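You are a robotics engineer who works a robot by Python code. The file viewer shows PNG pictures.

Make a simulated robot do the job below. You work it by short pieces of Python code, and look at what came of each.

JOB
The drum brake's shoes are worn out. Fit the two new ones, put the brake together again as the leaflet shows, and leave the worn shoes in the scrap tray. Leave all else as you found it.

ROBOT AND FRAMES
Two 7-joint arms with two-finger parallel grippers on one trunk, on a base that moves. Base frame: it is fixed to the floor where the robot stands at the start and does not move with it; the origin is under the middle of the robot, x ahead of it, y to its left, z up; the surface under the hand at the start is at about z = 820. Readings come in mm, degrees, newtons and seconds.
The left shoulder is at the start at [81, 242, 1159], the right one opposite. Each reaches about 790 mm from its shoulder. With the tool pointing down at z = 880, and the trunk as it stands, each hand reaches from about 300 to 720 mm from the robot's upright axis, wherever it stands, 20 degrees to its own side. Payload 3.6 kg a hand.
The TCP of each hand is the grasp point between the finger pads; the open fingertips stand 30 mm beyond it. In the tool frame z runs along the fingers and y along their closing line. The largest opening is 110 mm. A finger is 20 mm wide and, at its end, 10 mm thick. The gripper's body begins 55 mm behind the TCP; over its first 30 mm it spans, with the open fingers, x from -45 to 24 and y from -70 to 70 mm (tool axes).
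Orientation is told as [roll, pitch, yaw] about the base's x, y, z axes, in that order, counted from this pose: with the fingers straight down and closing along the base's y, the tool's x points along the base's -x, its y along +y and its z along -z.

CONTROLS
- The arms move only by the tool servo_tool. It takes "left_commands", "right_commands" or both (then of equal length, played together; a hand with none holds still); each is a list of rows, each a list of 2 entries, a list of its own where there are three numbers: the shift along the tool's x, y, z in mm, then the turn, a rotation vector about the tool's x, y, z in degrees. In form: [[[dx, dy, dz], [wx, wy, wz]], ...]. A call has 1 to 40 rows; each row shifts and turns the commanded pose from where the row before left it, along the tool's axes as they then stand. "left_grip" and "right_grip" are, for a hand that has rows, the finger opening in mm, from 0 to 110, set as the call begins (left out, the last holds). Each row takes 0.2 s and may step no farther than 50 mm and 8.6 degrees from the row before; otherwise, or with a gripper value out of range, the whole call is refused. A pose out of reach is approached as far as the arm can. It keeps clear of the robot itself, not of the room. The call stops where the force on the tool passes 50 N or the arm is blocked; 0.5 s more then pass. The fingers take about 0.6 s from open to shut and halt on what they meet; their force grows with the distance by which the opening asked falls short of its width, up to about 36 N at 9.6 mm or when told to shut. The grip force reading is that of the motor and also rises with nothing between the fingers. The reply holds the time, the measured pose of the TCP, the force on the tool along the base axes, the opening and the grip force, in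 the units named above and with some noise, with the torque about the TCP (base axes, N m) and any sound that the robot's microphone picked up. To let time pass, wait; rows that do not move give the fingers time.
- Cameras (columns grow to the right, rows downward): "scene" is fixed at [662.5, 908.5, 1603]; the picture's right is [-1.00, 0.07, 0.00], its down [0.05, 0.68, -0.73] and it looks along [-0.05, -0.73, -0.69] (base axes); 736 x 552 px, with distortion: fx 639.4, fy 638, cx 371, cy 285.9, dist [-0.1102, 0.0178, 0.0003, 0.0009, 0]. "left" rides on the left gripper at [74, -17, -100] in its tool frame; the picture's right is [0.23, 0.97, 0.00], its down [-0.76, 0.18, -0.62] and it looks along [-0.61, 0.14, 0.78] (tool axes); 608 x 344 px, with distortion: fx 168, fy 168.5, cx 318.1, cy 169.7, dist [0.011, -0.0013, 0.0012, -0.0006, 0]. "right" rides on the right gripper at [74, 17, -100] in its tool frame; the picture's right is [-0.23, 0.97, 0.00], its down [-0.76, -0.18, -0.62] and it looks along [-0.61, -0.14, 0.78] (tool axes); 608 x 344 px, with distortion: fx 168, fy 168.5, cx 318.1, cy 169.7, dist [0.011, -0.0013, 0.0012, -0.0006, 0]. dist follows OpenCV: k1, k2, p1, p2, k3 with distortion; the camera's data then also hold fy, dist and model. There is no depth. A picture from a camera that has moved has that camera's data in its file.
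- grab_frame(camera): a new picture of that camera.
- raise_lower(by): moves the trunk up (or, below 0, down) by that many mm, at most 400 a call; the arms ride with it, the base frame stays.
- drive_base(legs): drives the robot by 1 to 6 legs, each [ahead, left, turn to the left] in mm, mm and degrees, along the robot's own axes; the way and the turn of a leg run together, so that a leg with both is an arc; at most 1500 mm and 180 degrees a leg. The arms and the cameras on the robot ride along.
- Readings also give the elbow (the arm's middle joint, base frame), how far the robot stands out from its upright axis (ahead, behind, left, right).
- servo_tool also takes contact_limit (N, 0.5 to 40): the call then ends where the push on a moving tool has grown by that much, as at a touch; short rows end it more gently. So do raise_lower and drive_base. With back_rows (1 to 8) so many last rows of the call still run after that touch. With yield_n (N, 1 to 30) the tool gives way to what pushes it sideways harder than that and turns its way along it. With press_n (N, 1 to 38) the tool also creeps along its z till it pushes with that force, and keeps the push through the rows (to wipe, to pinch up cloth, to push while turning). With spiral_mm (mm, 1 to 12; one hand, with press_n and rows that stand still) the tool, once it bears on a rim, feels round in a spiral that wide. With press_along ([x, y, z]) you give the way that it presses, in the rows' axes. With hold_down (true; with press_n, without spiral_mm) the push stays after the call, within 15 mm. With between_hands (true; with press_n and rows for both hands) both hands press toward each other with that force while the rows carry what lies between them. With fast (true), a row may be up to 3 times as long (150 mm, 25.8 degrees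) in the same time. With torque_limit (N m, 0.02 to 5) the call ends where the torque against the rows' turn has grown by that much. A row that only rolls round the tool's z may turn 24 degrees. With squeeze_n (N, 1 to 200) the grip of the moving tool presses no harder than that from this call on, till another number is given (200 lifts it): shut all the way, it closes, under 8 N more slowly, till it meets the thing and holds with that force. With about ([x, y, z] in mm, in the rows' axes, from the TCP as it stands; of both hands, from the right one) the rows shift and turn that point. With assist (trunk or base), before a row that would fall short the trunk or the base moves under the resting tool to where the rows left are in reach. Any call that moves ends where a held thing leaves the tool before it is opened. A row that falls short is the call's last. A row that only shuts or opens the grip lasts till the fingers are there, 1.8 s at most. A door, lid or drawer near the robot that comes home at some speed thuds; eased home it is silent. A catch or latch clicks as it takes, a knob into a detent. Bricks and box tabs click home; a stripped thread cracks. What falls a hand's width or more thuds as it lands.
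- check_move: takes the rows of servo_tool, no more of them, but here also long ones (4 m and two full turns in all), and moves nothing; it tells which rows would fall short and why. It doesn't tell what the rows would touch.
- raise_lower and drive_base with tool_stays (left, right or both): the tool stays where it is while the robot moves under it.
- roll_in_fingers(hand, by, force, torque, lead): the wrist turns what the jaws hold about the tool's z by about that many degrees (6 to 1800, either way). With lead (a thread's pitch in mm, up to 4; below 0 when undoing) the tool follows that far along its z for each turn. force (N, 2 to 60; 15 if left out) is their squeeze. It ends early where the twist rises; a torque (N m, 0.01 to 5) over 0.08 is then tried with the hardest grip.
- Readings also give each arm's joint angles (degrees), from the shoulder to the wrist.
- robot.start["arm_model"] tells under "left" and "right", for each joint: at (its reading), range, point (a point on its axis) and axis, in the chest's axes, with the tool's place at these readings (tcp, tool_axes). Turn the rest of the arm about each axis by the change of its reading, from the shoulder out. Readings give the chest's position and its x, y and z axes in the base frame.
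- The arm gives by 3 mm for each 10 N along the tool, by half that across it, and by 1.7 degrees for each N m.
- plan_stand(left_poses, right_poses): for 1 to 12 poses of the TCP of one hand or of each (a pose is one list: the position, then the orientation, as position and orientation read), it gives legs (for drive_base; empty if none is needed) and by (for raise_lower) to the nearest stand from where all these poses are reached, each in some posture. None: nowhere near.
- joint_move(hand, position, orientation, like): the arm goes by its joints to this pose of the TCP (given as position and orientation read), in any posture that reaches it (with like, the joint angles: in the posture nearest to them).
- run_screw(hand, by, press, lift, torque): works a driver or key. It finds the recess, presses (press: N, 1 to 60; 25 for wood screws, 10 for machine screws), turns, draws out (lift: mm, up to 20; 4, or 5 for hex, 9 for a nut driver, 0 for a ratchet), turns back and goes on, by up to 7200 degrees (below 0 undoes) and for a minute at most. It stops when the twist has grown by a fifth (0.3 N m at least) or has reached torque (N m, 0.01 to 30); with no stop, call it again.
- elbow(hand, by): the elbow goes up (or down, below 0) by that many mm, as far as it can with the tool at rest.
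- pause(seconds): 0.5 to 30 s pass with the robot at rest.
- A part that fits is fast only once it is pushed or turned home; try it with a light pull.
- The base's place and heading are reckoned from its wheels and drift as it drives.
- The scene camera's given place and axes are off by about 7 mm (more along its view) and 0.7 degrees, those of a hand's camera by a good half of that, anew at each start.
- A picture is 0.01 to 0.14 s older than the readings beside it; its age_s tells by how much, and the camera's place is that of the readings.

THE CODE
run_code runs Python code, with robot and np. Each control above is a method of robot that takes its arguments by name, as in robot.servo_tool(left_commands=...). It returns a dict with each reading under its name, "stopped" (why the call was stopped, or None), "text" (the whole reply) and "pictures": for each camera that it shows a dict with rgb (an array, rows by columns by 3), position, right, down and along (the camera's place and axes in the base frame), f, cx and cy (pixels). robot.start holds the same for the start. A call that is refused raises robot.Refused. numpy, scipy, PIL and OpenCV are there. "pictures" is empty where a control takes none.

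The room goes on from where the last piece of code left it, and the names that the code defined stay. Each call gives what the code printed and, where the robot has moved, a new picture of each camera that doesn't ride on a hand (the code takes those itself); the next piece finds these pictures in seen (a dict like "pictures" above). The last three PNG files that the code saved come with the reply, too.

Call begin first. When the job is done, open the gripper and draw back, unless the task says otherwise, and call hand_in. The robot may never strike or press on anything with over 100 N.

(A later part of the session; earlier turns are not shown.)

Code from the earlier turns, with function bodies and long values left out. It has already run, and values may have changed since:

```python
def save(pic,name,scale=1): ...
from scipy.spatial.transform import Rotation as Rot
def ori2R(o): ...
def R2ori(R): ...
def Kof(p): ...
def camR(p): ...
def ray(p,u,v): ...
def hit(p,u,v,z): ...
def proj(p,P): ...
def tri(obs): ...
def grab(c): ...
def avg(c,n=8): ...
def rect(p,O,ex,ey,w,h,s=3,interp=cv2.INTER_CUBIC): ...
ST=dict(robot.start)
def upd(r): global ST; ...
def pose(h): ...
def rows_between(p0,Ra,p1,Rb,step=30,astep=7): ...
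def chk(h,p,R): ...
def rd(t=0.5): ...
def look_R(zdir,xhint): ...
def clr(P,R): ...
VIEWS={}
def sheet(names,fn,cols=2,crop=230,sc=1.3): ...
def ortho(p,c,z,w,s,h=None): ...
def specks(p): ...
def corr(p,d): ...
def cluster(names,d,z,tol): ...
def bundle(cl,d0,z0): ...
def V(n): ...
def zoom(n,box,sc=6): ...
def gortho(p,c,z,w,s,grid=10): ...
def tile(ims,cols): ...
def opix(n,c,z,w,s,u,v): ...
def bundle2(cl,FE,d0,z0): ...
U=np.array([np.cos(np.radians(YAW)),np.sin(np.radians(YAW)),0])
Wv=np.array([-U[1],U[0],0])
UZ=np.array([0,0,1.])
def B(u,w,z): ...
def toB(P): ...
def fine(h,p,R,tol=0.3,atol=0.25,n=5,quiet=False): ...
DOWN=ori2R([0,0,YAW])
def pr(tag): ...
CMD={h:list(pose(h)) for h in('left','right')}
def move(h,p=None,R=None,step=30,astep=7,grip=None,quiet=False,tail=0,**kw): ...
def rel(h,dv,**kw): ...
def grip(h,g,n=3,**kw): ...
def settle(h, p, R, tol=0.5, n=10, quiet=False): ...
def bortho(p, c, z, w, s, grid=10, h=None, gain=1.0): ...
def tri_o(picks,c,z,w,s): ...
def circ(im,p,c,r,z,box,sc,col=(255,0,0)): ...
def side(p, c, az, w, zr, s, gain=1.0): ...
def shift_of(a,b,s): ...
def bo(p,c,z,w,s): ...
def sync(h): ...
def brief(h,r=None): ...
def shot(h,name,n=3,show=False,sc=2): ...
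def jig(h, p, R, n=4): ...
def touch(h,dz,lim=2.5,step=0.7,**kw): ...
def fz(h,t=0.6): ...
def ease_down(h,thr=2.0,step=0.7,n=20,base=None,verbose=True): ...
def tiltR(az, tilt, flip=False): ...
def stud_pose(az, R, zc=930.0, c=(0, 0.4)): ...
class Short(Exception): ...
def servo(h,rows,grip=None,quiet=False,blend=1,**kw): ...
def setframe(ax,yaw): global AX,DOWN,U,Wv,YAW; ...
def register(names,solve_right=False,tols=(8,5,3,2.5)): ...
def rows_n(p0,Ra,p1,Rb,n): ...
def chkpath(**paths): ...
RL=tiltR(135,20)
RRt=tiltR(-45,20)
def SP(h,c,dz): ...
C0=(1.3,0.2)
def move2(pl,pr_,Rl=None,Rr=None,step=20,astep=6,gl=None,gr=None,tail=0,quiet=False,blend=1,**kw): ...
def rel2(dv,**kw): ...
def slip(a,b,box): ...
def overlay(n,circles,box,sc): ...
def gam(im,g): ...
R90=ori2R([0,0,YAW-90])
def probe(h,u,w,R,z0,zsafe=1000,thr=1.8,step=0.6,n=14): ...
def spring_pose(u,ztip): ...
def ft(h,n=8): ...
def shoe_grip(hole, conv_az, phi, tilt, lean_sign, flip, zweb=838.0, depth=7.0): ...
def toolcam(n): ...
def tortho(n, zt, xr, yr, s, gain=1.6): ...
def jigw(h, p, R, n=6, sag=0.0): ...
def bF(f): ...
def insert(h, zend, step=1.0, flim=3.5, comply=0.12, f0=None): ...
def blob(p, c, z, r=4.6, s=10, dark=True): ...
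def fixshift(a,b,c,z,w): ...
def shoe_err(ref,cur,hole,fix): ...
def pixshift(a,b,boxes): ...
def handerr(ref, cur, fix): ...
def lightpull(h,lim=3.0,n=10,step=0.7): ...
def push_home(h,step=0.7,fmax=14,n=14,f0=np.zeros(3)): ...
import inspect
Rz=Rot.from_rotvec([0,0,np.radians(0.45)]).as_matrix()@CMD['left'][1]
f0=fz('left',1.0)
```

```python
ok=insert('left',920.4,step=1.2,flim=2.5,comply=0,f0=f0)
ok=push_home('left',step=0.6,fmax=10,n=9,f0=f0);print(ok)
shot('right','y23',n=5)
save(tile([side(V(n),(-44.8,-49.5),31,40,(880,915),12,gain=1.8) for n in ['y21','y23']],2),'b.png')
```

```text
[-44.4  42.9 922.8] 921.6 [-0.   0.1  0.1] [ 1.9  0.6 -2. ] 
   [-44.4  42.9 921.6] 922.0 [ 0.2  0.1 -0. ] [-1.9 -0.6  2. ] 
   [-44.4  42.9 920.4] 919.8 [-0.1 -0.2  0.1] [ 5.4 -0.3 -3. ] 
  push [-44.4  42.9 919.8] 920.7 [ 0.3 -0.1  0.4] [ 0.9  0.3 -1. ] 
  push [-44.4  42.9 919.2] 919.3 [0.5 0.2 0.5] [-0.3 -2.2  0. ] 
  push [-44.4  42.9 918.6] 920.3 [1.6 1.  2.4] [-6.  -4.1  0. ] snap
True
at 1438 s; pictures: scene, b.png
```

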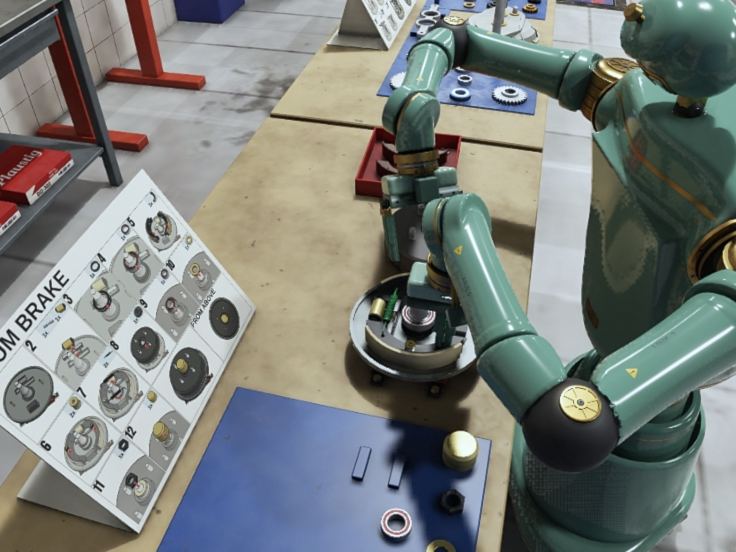

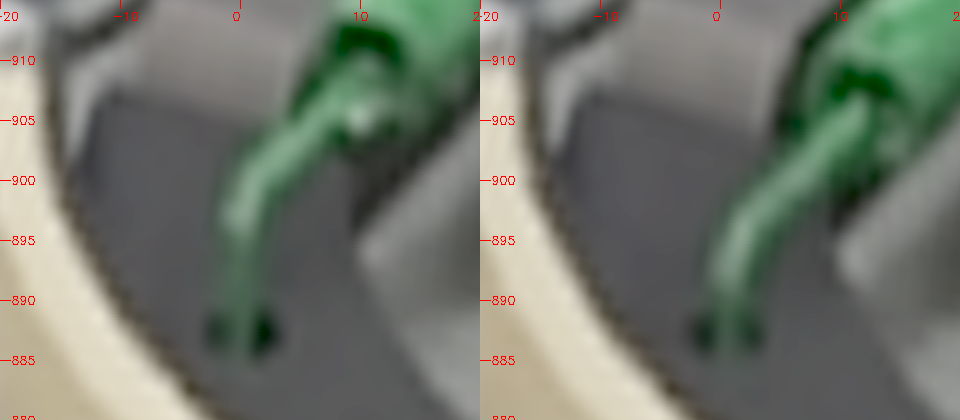

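```python
lightpull('left',lim=2.0,n=7,step=0.6)
move('left',B(-44.1,43.2,919.8),quiet=True,blend=0)
grip('left',8,n=4)
move('left',B(-44.1,43.2,945),step=8,quiet=True)
move('left',B(-44.1,43.2,1010),R90,quiet=True,grip=100)
for n in ['h1','h2','h3','h4','h5','h6','h7','h8','h9']+['g%d'%i for i in range(1,15)]+['d0','d1','d2','d3','d4']:
    p=VIEWS[n];print(n,p['hand'],toB(p['tcp']).round(1),(p['tR'].T@np.c_[U,Wv,UZ]).round(2)[[0,2]].tolist())
shot('left','y24',show=True);shot('right','y25',show=True)
```

```text
pull 919.2 920.3 [1.17, 2.18, 1.91] 
  pull 919.8 920.3 [1.3, 2.98, 1.86] 
  pull 920.4 920.4 [1.11, 2.35, -0.81] 
  pull 921.0 920.4 [0.85, 2.21, -3.94] 
left cmdB=[-44.1  43.2 919.8] B=[-44.6  43.3 920.5] o=[   0.    -0.1 -108.2] F=[0.7 0.6 0.1] T=[0.03, -0.01, -0.01] gap=9.0 gf=0.1 |left_mean force: [0.4, 0.78, -0.18]
h1 left [ 60.1 -59.8 999.9] [[-1.0, 0.0, -0.0], [0.0, -0.0, -1.0]]
h2 left [ 44.9  -0.7 999.6] [[-1.0, -0.0, -0.0], [0.0, 0.01, -1.0]]
h3 left [ 60.3  69.9 989.9] [[-1.0, -0.0, -0.0], [0.0, 0.01, -1.0]]
h4 left [ 109.9   -0.4 1000.4] [[-1.0, 0.0, 0.0], [-0.0, 0.0, -1.0]]
h5 left [  -9.7   -0.3 1000.3] [[-1.0, 0.0, 0.0], [-0.0, 0.0, -1.0]]
h6 left [-60.    0.  975.5] [[-0.87, -0.0, -0.5], [0.5, 0.0, -0.87]]
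h7 left [ -0.6  69.8 984.8] [[0.0, 0.91, -0.42], [0.0, -0.42, -0.91]]
h8 left [-45.   60.2 975.2] [[-0.45, 0.79, -0.42], [0.21, -0.37, -0.91]]
h9 left [   0.1    0.  1000. ] [[-0.0, 1.0, -0.01], [-0.0, -0.01, -1.0]]
g1 left [-41.6  43.1 994.5] [[-0.67, 0.66, -0.35], [0.24, -0.24, -0.94]]
g2 right [ 44.5 -42.9 994.3] [[0.66, -0.66, -0.35], [-0.24, 0.25, -0.94]]
g3 left [-42.   43.2 948.7] [[-0.67, 0.66, -0.34], [0.24, -0.24, -0.94]]
g4 right [ 44.9 -43.1 948.6] [[0.67, -0.66, -0.35], [-0.24, 0.25, -0.94]]
g5 left [-40.1  43.  952.6] [[-0.66, 0.66, -0.35], [0.24, -0.25, -0.94]]
g6 right [ 45.7 -42.6 952.9] [[0.66, -0.66, -0.35], [-0.25, 0.24, -0.94]]
g7 left [-39.4  42.2 991.8] [[-0.67, 0.66, -0.34], [0.24, -0.24, -0.94]]
g8 right [ 46.3 -41.8 992.7] [[0.67, -0.66, -0.34], [-0.25, 0.24, -0.94]]
g9 left [ -39.6   43.9 1067.7] [[-0.67, 0.66, -0.34], [0.24, -0.24, -0.94]]
g10 right [  47.3  -42.  1066.4] [[0.67, -0.66, -0.35], [-0.25, 0.24, -0.94]]
g11 left [ -28.3 -209.2 1068.4] [[-0.66, 0.67, -0.34], [0.24, -0.24, -0.94]]
g12 right [  58.  -296.3 1067.9] [[0.67, -0.66, -0.35], [-0.25, 0.24, -0.94]]
g13 left [ -28.1 -209.9  932.4] [[-0.67, 0.66, -0.34], [0.24, -0.24, -0.94]]
g14 right [  57.5 -296.5  931.7] [[0.66, -0.66, -0.35], [-0.25, 0.24, -0.94]]
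d0 left [  -0.     2.1 1000.3] [[-1.0, 0.0, -0.0], [0.0, -0.0, -1.0]]
d1 left [ -0.3   2.  947. ] [[-1.0, 0.0, 0.0], [0.0, 0.0, -1.0]]
d2 left [  1.1   3.4 955.9] [[-1.0, 0.0, 0.0], [-0.0, -0.0, -1.0]]
d3 left [ -0.3   2.1 946.2] [[-0.99, -0.16, 0.0], [-0.0, -0.0, -1.0]]
d4 left [ -0.2   1.9 946.7] [[-1.0, -0.0, 0.0], [-0.0, -0.0, -1.0]]
at 1446 s; pictures: scene, y24.png, y25.png
```

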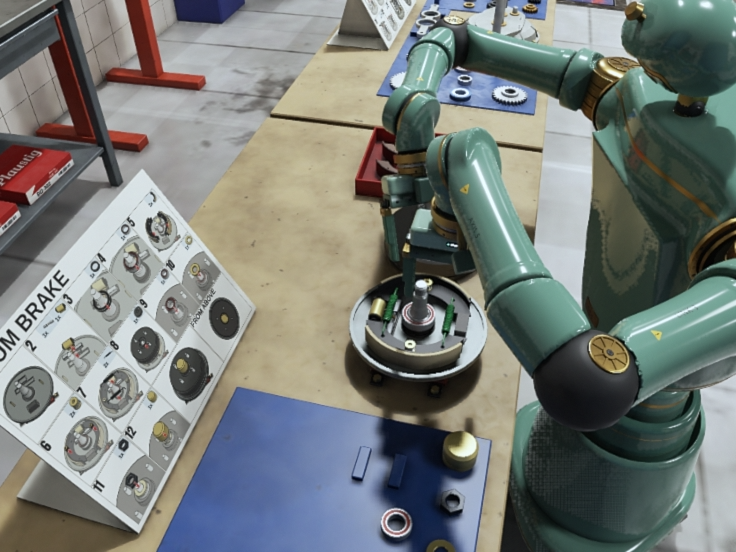

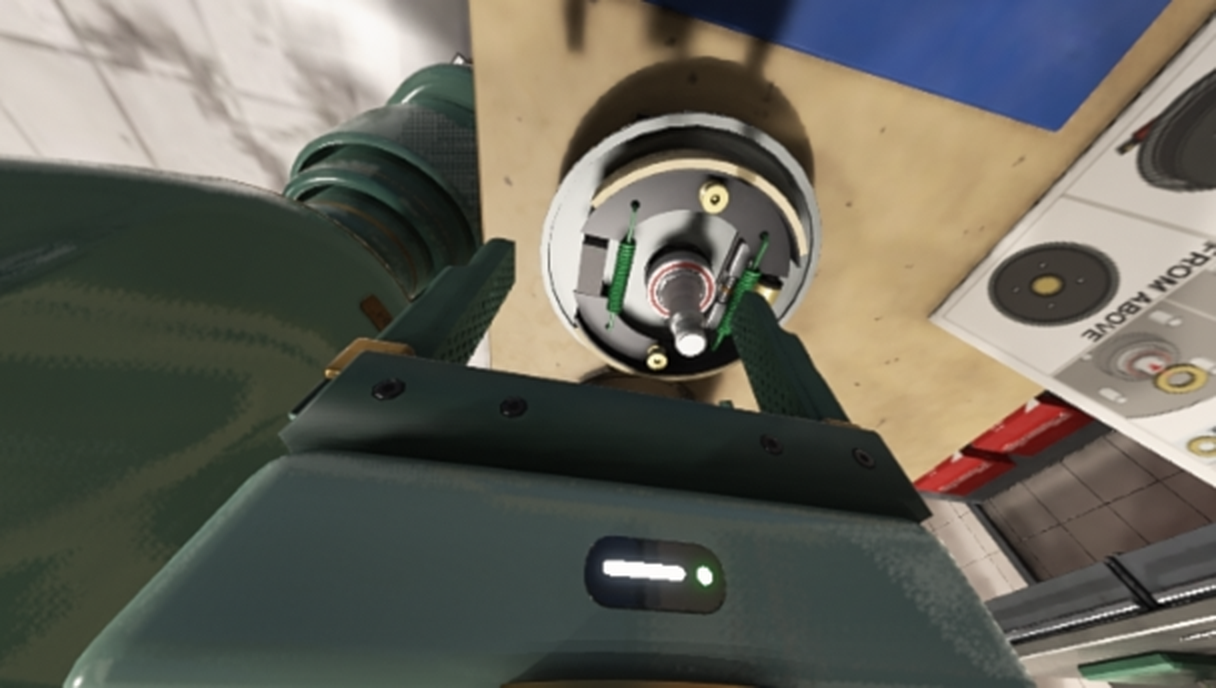

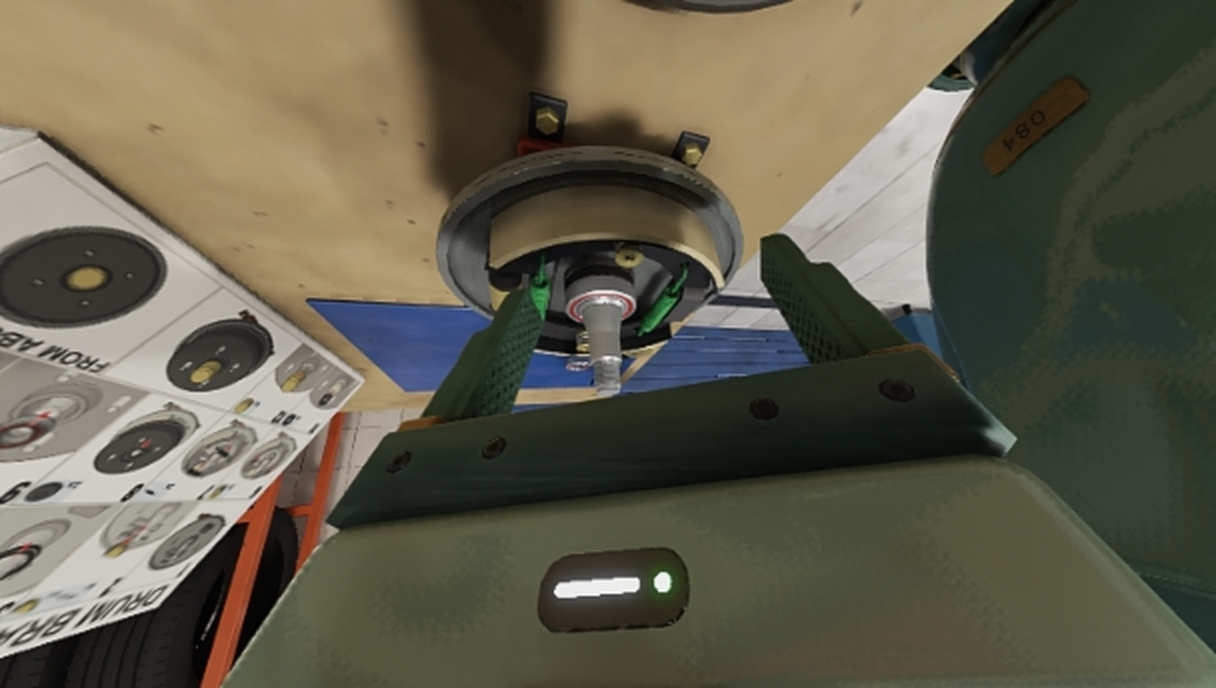

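```python
CB=(13.7,-252.8)
print(toB(SP('left',CB,-53)),toB(SP('right',CB,-53)))
move('right',B(15,-140,1010),quiet=True)
move('right',SP('right',CB,40),RRt,grip=30)
jig('left',B(0,0,1000),R90,n=2)
shot('left','y26',n=5)
move('left',B(45,-0.5,1000),DOWN,quiet=True)
jig('left',B(45,-0.5,1000),DOWN,n=2)
shot('left','y27',n=5)
save(tile([bortho(V(n),(1,0.5),890,200,3.4,gain=1.4) for n in ['h9','y26','h2','y27']],2),'a.png')
```

```text
[ -29.32 -209.78  895.29] [  56.72 -295.82  895.29]
right cmdB=[  56.8 -295.7  988.1] B=[  57.2 -295.3  987.3] o=[  0.1 -20.  116.4] F=[0.2 0.4 0.5] T=[-0.01, 0.0, 0.01] gap=30.3 gf=0.0
left cmdB=[ -0.   -0.  999.9] B=[ -0.1  -0.2 999.4] o=[   0.1    0.  -108.7] F=[-0.2 -0.1  0.4] T=[0.01, -0.01, 0.01] gap=100.2 gf=0.1
left cmdB=[  45.1   -0.4 1000. ] B=[ 45.8   0.7 999.7] o=[  0.    0.2 -18.6] F=[-0.1 -0.3 -0.7] T=[-0.01, 0.05, 0.02] gap=100.2 gf=0.1
at 1455 s; pictures: scene, a.png
```

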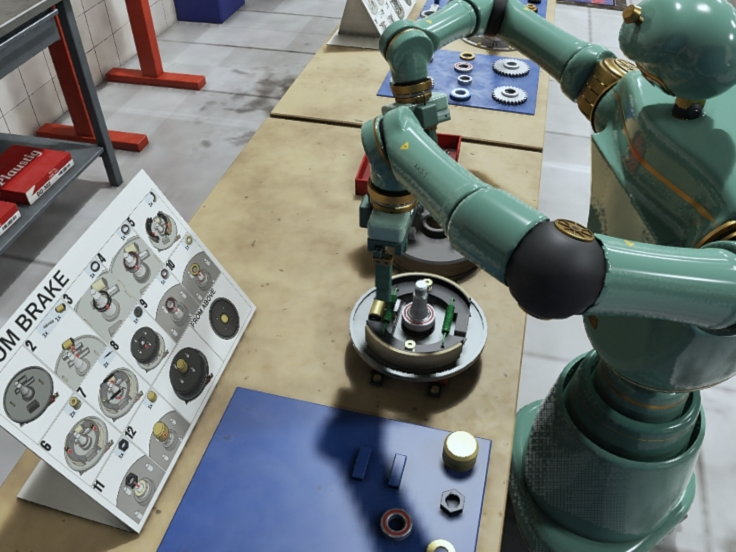

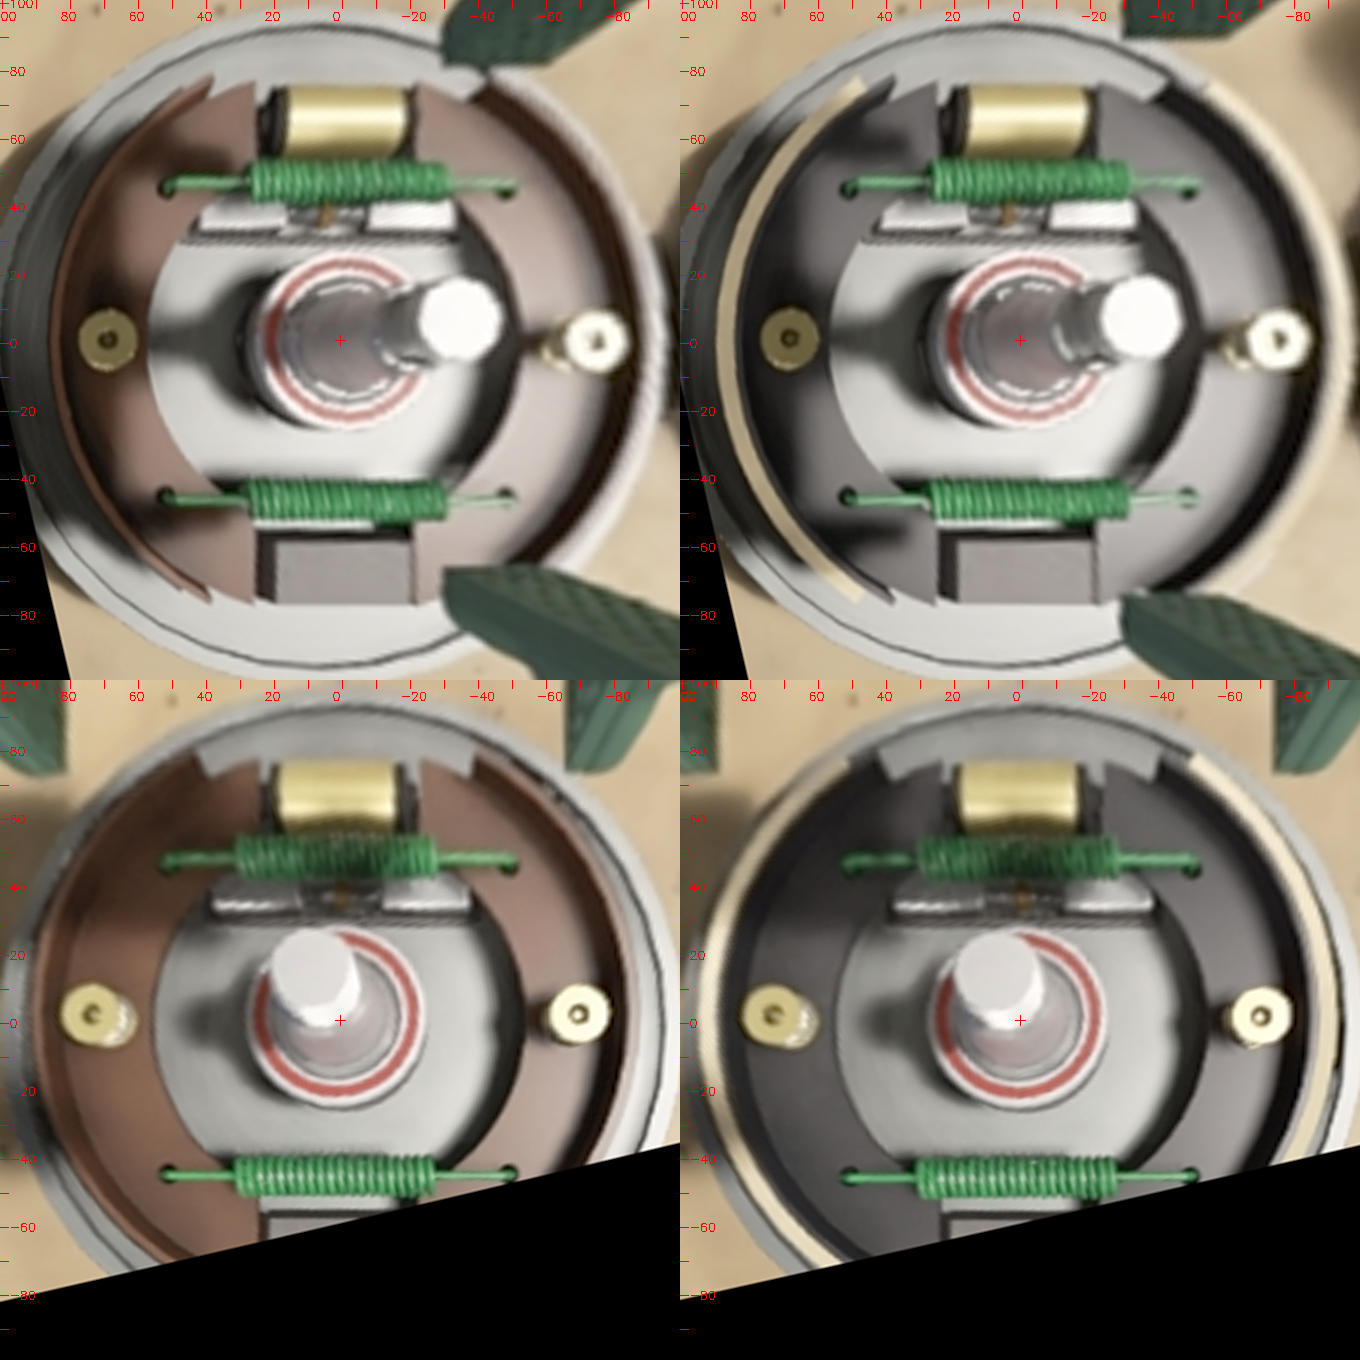

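```python
move('left',B(-20,-60,1010),RL,quiet=True,grip=30)
move('left',SP('left',CB,50),RL,quiet=True)
move2(SP('left',CB,-10),SP('right',CB,-10),RL,RRt,quiet=True)
for i in range(4): move2(SP('left',CB,-14-2*(i%2)),SP('right',CB,-14-2*(i%2)),RL,RRt,quiet=i<3)
shot('left','z1',n=4);shot('right','z2',n=4)
save(tile([gam(zoom(n,(230,50,400,200),4),1.6) for n in ['g13','z1','g14','z2']],2),'a.png')
print(ST['left_joints'] if 'left_joints' in ST else [k for k in ST])
```

```text
left cmdB=[ -29.3 -209.8  932.4] B=[ -29.  -210.3  933.2] o=[  0.2 -19.8 -63.5] F=[ 0.8  0.1 -0.4] T=[0.03, 0.01, 0.0] gap=29.7 gf=0.2
right cmdB=[  56.8 -295.9  932.2] B=[  57.7 -297.   931.7] o=[  0.1 -20.  116.4] F=[-0.4  0.1  0. ] T=[-0.01, 0.02, -0.01] gap=30.3 gf=0.1
['stopped', 'text', 't', 'left_position', 'left_orientation', 'left_ft_force', 'left_torque', 'left_finger_gap', 'left_grasp_force', 'left_joint angles', 'left_elbow', 'right_position', 'right_orientation', 'right_ft_force', 'right_torque', 'right_finger_gap', 'right_grasp_force', 'right_joint angles', 'right_elbow', 'trunk travel left (down, up)', 'robot x, y, heading', 'stands out', 'chest position', 'chest axes', 'pictures', 'arm_model', 'left hand out of reach, approached as far as the arm can', "left joints allow a turn about the tool's z of", 'left_mean force', 'right_mean force', 'stopped in row 16 (left hand)', 'heard', 'stopped in row 22 (left hand)', 'fingers rolled', 'strokes', 'stopped in row 21 (left hand)', "right joints allow a turn about the tool's z of", 'right hand out of reach, approached as far as the arm can', 'stopped in row 20 (right hand)', 'stopped in row 27 (right hand)', 'stopped in row 8 (right hand)']
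at 1464 s; pictures: scene, a.png
```

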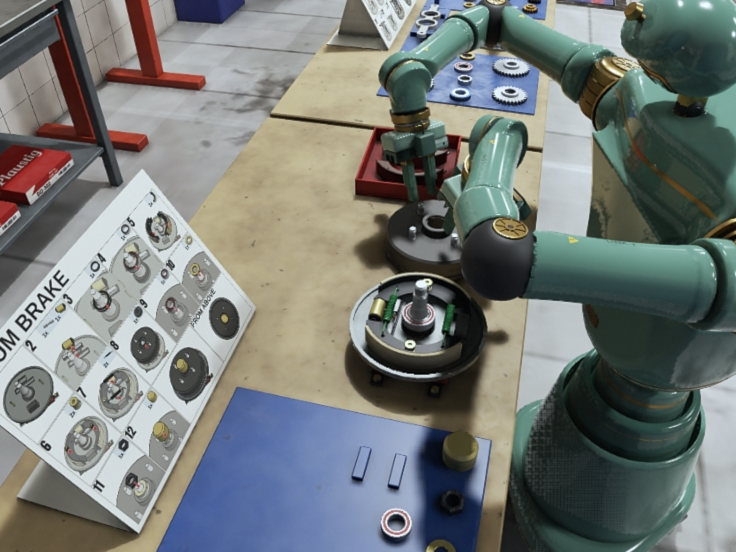

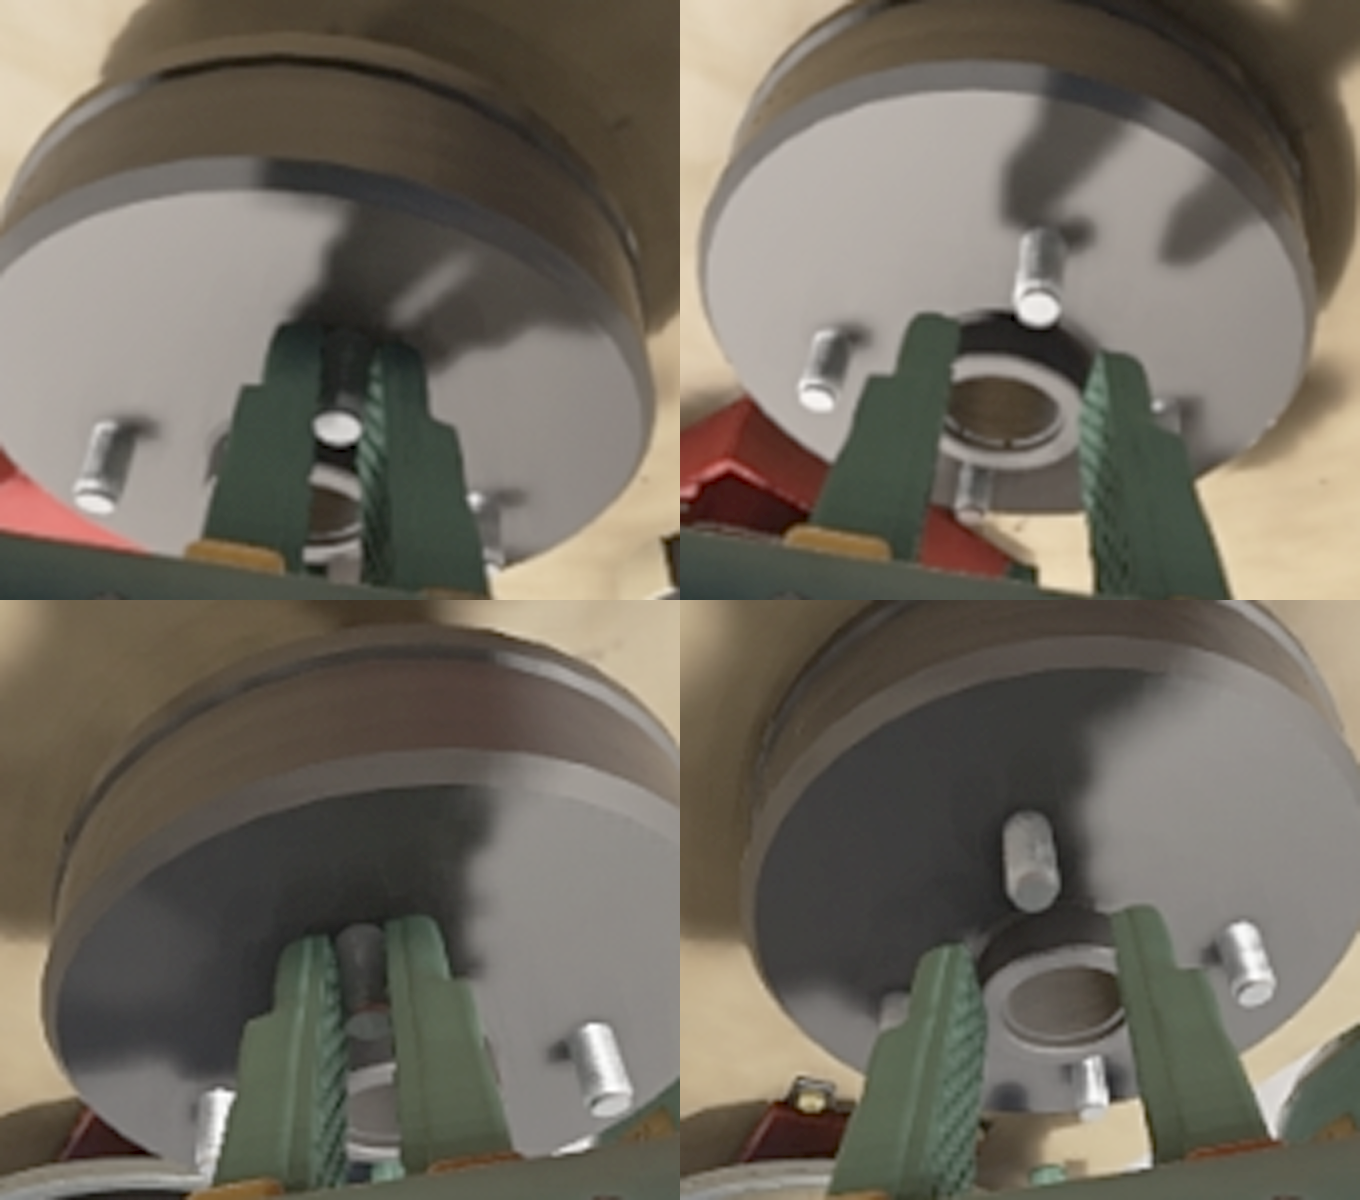

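```python
move2(SP('left',CB,-40),SP('right',CB,-40),RL,RRt,quiet=True,step=8)
move2(SP('left',CB,-53),SP('right',CB,-53),RL,RRt,step=3,tail=2,contact_limit=6)
shot('left','z3',n=4);shot('right','z4',n=4)
save(tile([gam(zoom(n,(230,70,400,220),4),1.6) for n in ['g3','z3','g4','z4']],2),'a.png')
for a,b in [('g3','z3'),('g4','z4')]:
    A=VIEWS[a]['rgb'].astype(np.float32).mean(2);Bb=VIEWS[b]['rgb'].astype(np.float32).mean(2)
    print(a,toB(VIEWS[a]['tcp']),toB(VIEWS[b]['tcp']))
```

```text
left cmdB=[ -29.3 -209.7  895.3] B=[ -29.5 -208.8  894.8] o=[ -0.2 -20.2 -63.4] F=[0.2 0.3 0.2] T=[0.0, 0.01, 0.02] gap=29.7 gf=0.0 |left_mean force: [-0.09, -0.26, 0.15]
right cmdB=[  56.7 -295.9  895.4] B=[  56.7 -296.9  896.1] o=[  0.1 -19.9 116.4] F=[-0.8  0.1  0.5] T=[-0.01, 0.01, 0.0] gap=30.3 gf=0.1 |right_mean force: [-0.34, 0.18, -0.36]
g3 [-42.03  43.24 948.67] [ -29.53 -209.64  895.45]
g4 [ 44.91 -43.09 948.62] [  56.64 -296.36  895.54]
at 1468 s; pictures: scene, a.png
```

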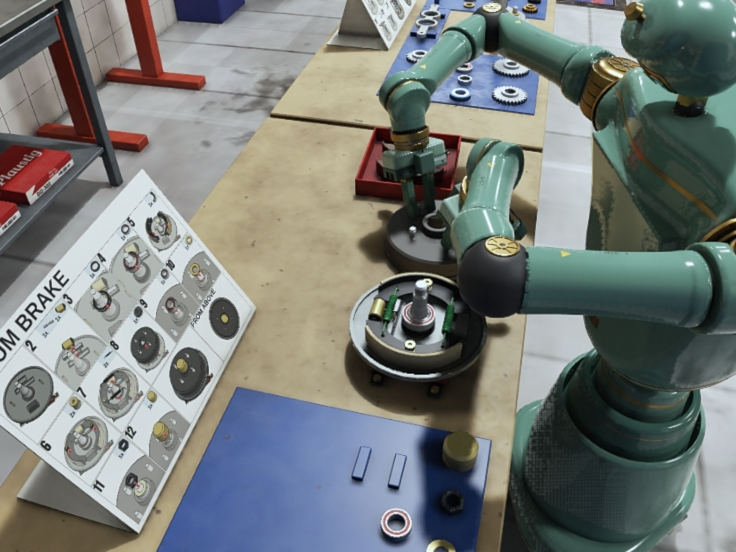

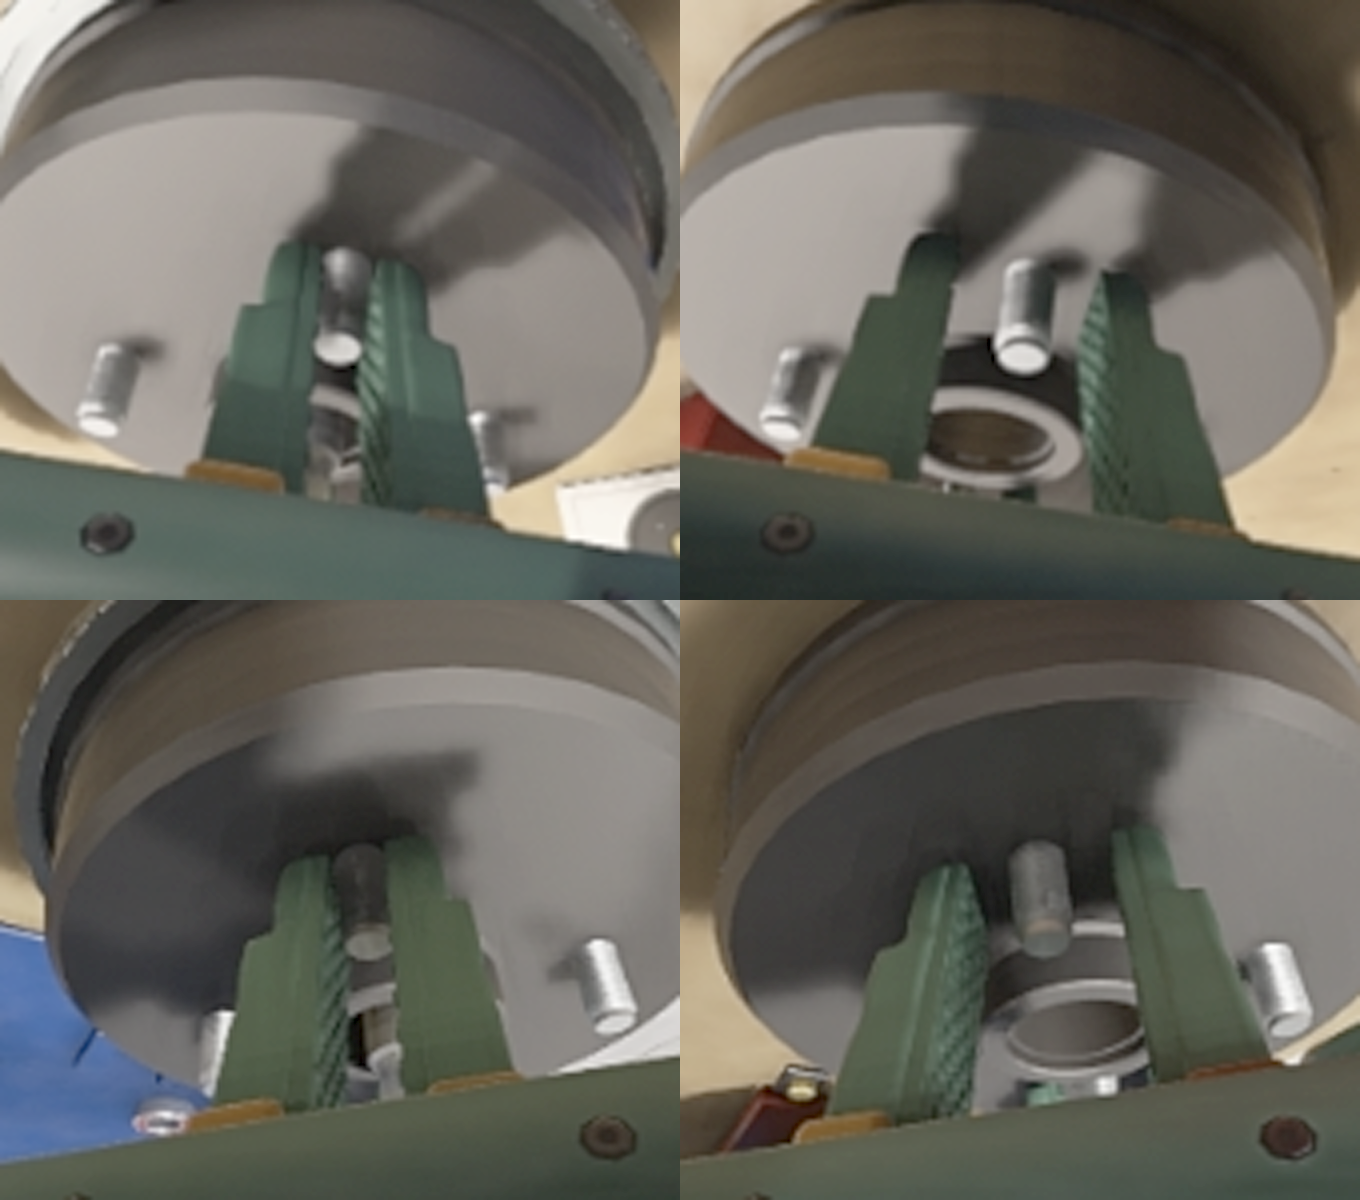

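```python
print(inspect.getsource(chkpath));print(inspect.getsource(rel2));print(C0)
rel('left',0.7*U-0.7*Wv,quiet=True,blend=0)
way=[(CB,125),(C0,125),(C0,0)]
print(chkpath(left=[(SP('left',c,dz),RL) for c,dz in way],right=[(SP('right',c,dz),RRt) for c,dz in way]))
print(ST['left_joint angles'],ST['right_joint angles'])
```

```text
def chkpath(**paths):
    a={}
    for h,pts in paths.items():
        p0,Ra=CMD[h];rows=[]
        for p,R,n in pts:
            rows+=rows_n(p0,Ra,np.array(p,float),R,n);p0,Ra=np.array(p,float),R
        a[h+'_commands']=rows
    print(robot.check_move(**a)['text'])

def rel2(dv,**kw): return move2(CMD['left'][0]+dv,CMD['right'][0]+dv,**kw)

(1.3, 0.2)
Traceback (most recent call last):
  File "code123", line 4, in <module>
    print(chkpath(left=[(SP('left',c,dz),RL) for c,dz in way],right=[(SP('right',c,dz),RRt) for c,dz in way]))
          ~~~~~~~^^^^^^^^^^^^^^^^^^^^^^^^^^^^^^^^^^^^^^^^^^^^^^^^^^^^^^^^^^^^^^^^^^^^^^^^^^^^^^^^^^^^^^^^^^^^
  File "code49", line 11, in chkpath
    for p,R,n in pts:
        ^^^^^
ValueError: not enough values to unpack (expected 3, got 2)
at 1468 s; pictures: scene
```

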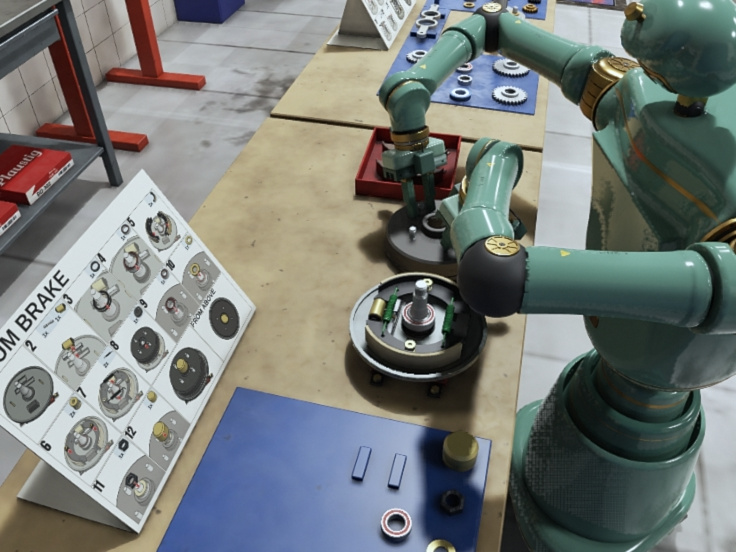

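```python
chkpath(left=[(SP('left',c,dz),RL,10) for c,dz in way],right=[(SP('right',c,dz),RRt,10) for c,dz in way])
print(ST['left_joint angles'],ST['right_joint angles'])
print([j['range'] for j in robot.start['arm_model']['right']['joints']] if 'joints' in robot.start['arm_model']['right'] else robot.start['arm_model']['right'])
```

```text
every row is in reach
[103.7, -2.0, -96.6, 106.8, 97.3, -82.5, 72.6] [108.7, 64.5, -103.1, 117.0, -98.5, 87.8, 86.3]
{'at': [124.9, 21.77, -87.62, 104.22, -103.73, 117.14, -135.18], 'range': [[-66.0, 170.0], [-23.0, 147.0], [-147.0, 147.0], [2.0, 144.0], [-164.0, 164.0], [-164.0, 164.0], [-172.0, 172.0]], 'point': [[19.3, -173.8, 0.2], [19.3, -241.9, 0.1], [90.6, -276.6, 49.9], [265.1, -330.6, 173.2], [296.4, -243.1, 200.0], [312.9, -49.1, 221.2], [322.3, -49.1, 167.0]], 'axis': [[0.0, -1.0, -0.0001], [0.5725, 0.0001, -0.8199], [0.7614, -0.371, 0.5316], [-0.5847, -0.0387, 0.8104], [0.0845, 0.9905, 0.1082], [-0.5163, 0.6142, -0.5969], [0.1706, 0.0003, -0.9853]], 'slides': [False, False, False, False, False, False, False], 'tcp': [345.3, -49.1, 33.9], 'tool_axes': [[-0.9853, -0.0003, -0.1706], [-0.0004, 1.0, 0.0002], [0.1706, 0.0003, -0.9853]]}
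at 1468 s; pictures: scene
```

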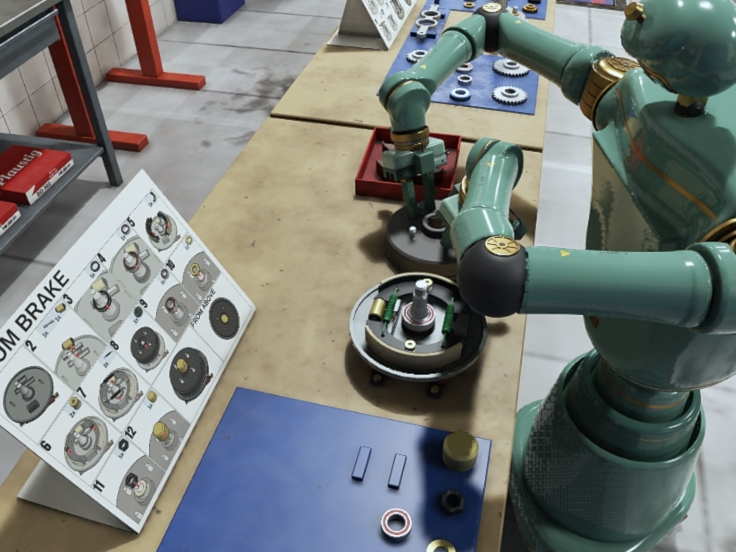

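```python
rel2([0,0,0],gl=0,gr=0,tail=5,blend=0)
GL0=CMD['left'][0].copy();GR0=CMD['right'][0].copy()
shot('left','z5');shot('right','z6')
for d in [3,3,4]:
    rel2([0,0,d],step=1.5,tail=2,blend=0)
rd(1.0)
shot('left','z7');shot('right','z8')
save(tile([gam(zoom(n,(230,70,400,220),3),1.6) for n in ['g13','z5','z7','g14','z6','z8']],3),'a.png')
```

```text
left cmdB=[ -28.6 -210.4  895.3] B=[ -27.3 -208.6  894.8] o=[  0.1 -20.2 -63.4] F=[4.4 1.3 0.6] T=[0.06, 0.03, -0.04] gap=10.8 gf=35.8 |left_mean force: [2.55, 1.15, -0.06]
right cmdB=[  56.7 -295.9  895.4] B=[  57.  -296.4  895.9] o=[  0.1 -20.  116.4] F=[-2.4 -1.8  1.5] T=[-0.06, -0.04, -0.04] gap=11.1 gf=35.7 |right_mean force: [-1.31, -1.64, 0.7]
left cmdB=[ -28.6 -210.4  898.3] B=[ -27.3 -208.7  894.8] o=[  0.  -20.2 -63.4] F=[ 1.8  3.7 -3.2] T=[0.34, 0.06, -0.02] gap=10.8 gf=35.7 |left_mean force: [1.92, 3.72, -5.44]
right cmdB=[  56.7 -295.9  898.4] B=[  57.  -296.4  895.9] o=[  0.1 -19.9 116.4] F=[-0.6  0.3 -8.3] T=[-0.1, -0.21, -0.09] gap=11.1 gf=36.4 |right_mean force: [-1.44, -0.42, -7.56]
left cmdB=[ -28.6 -210.4  901.3] B=[ -28.9 -210.3  894.8] o=[ -0.2 -19.8 -63.3] F=[ -0.4   3.2 -13.7] T=[0.01, 0.02, 0.12] gap=10.8 gf=35.8 |left_mean force: [-0.11, 2.79, -13.55]
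right cmdB=[  56.7 -295.9  901.4] B=[  57.6 -296.4  895.3] o=[  0.2 -19.9 116.5] F=[ -0.1  -2.7 -16.3] T=[-0.12, -0.04, 0.07] gap=11.1 gf=35.9 |right_mean force: [-0.16, -2.86, -15.34]
left cmdB=[ -28.6 -210.4  905.3] B=[ -28.2 -211.1  899.6] o=[ -0.2 -19.9 -63.3] F=[ -0.6   2.2 -13.1] T=[0.22, 0.1, 0.11] gap=10.8 gf=36.3 |left_mean force: [-0.65, 2.98, -12.46]
right cmdB=[  56.7 -295.9  905.4] B=[  58.1 -294.6  898.5] o=[  0.2 -19.7 116.5] F=[ -0.6  -2.5 -15.5] T=[-0.29, -0.11, 0.05] gap=11.1 gf=35.9 |right_mean force: [-0.12, -3.08, -16.36]
at 1476 s; pictures: scene, a.png
```

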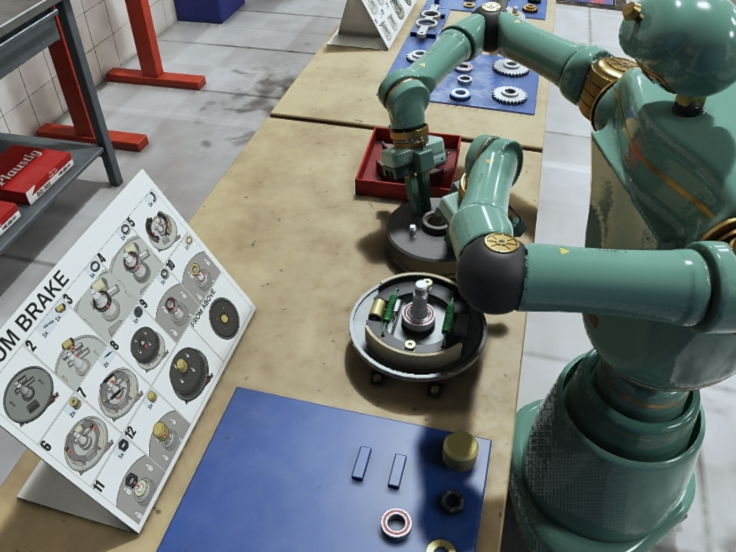

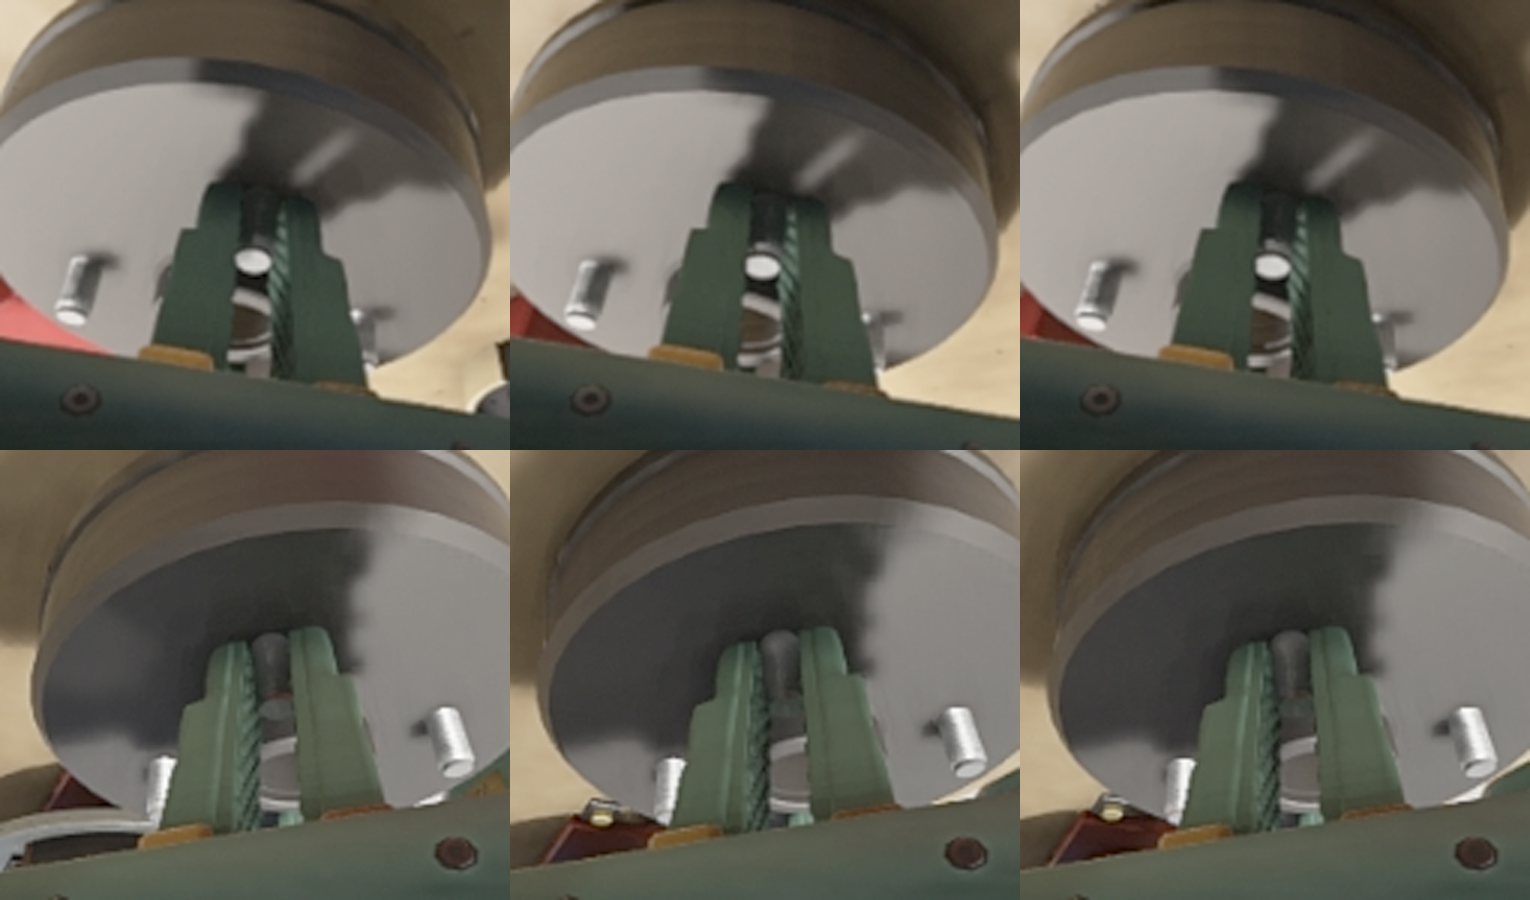

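```python
rel2([0,0,30],step=5,tail=2,blend=0)
rel2([0,0,138],step=10,tail=2,blend=0)
shot('left','z9');shot('right','z10')
save(tile([gam(zoom(n,(200,40,430,220),3),1.6) for n in ['g11','z9','g12','z10']],2),'a.png')
```

```text
left cmdB=[ -28.6 -210.4  935.3] B=[ -27.6 -209.9  933.3] o=[ -0.1 -20.  -63.5] F=[ -0.6   1.3 -11.3] T=[0.12, -0.01, -0.04] gap=10.8 gf=35.7 |left_mean force: [-0.98, -0.13, -11.12]
right cmdB=[  56.7 -295.9  935.4] B=[  58.1 -296.   933.9] o=[  0.  -19.7 116.5] F=[  0.6  -1.3 -16.7] T=[-0.34, -0.1, 0.0] gap=11.1 gf=36.2 |right_mean force: [0.8, -0.89, -17.48]
left cmdB=[ -28.6 -210.4 1073.3] B=[ -27.5 -209.9 1073.1] o=[  0.  -19.7 -63.4] F=[  0.3  -1.3 -13.8] T=[0.25, 0.04, -0.01] gap=10.8 gf=35.4 |left_mean force: [0.72, -0.78, -13.35]
right cmdB=[  56.7 -295.9 1073.4] B=[  57.5 -296.6 1072.5] o=[ -0.1 -19.8 116.7] F=[ -0.3   0.1 -14.6] T=[-0.25, 0.0, 0.04] gap=11.1 gf=36.3 |right_mean force: [-0.86, 0.7, -15.65]
at 1482 s; pictures: scene, a.png
```

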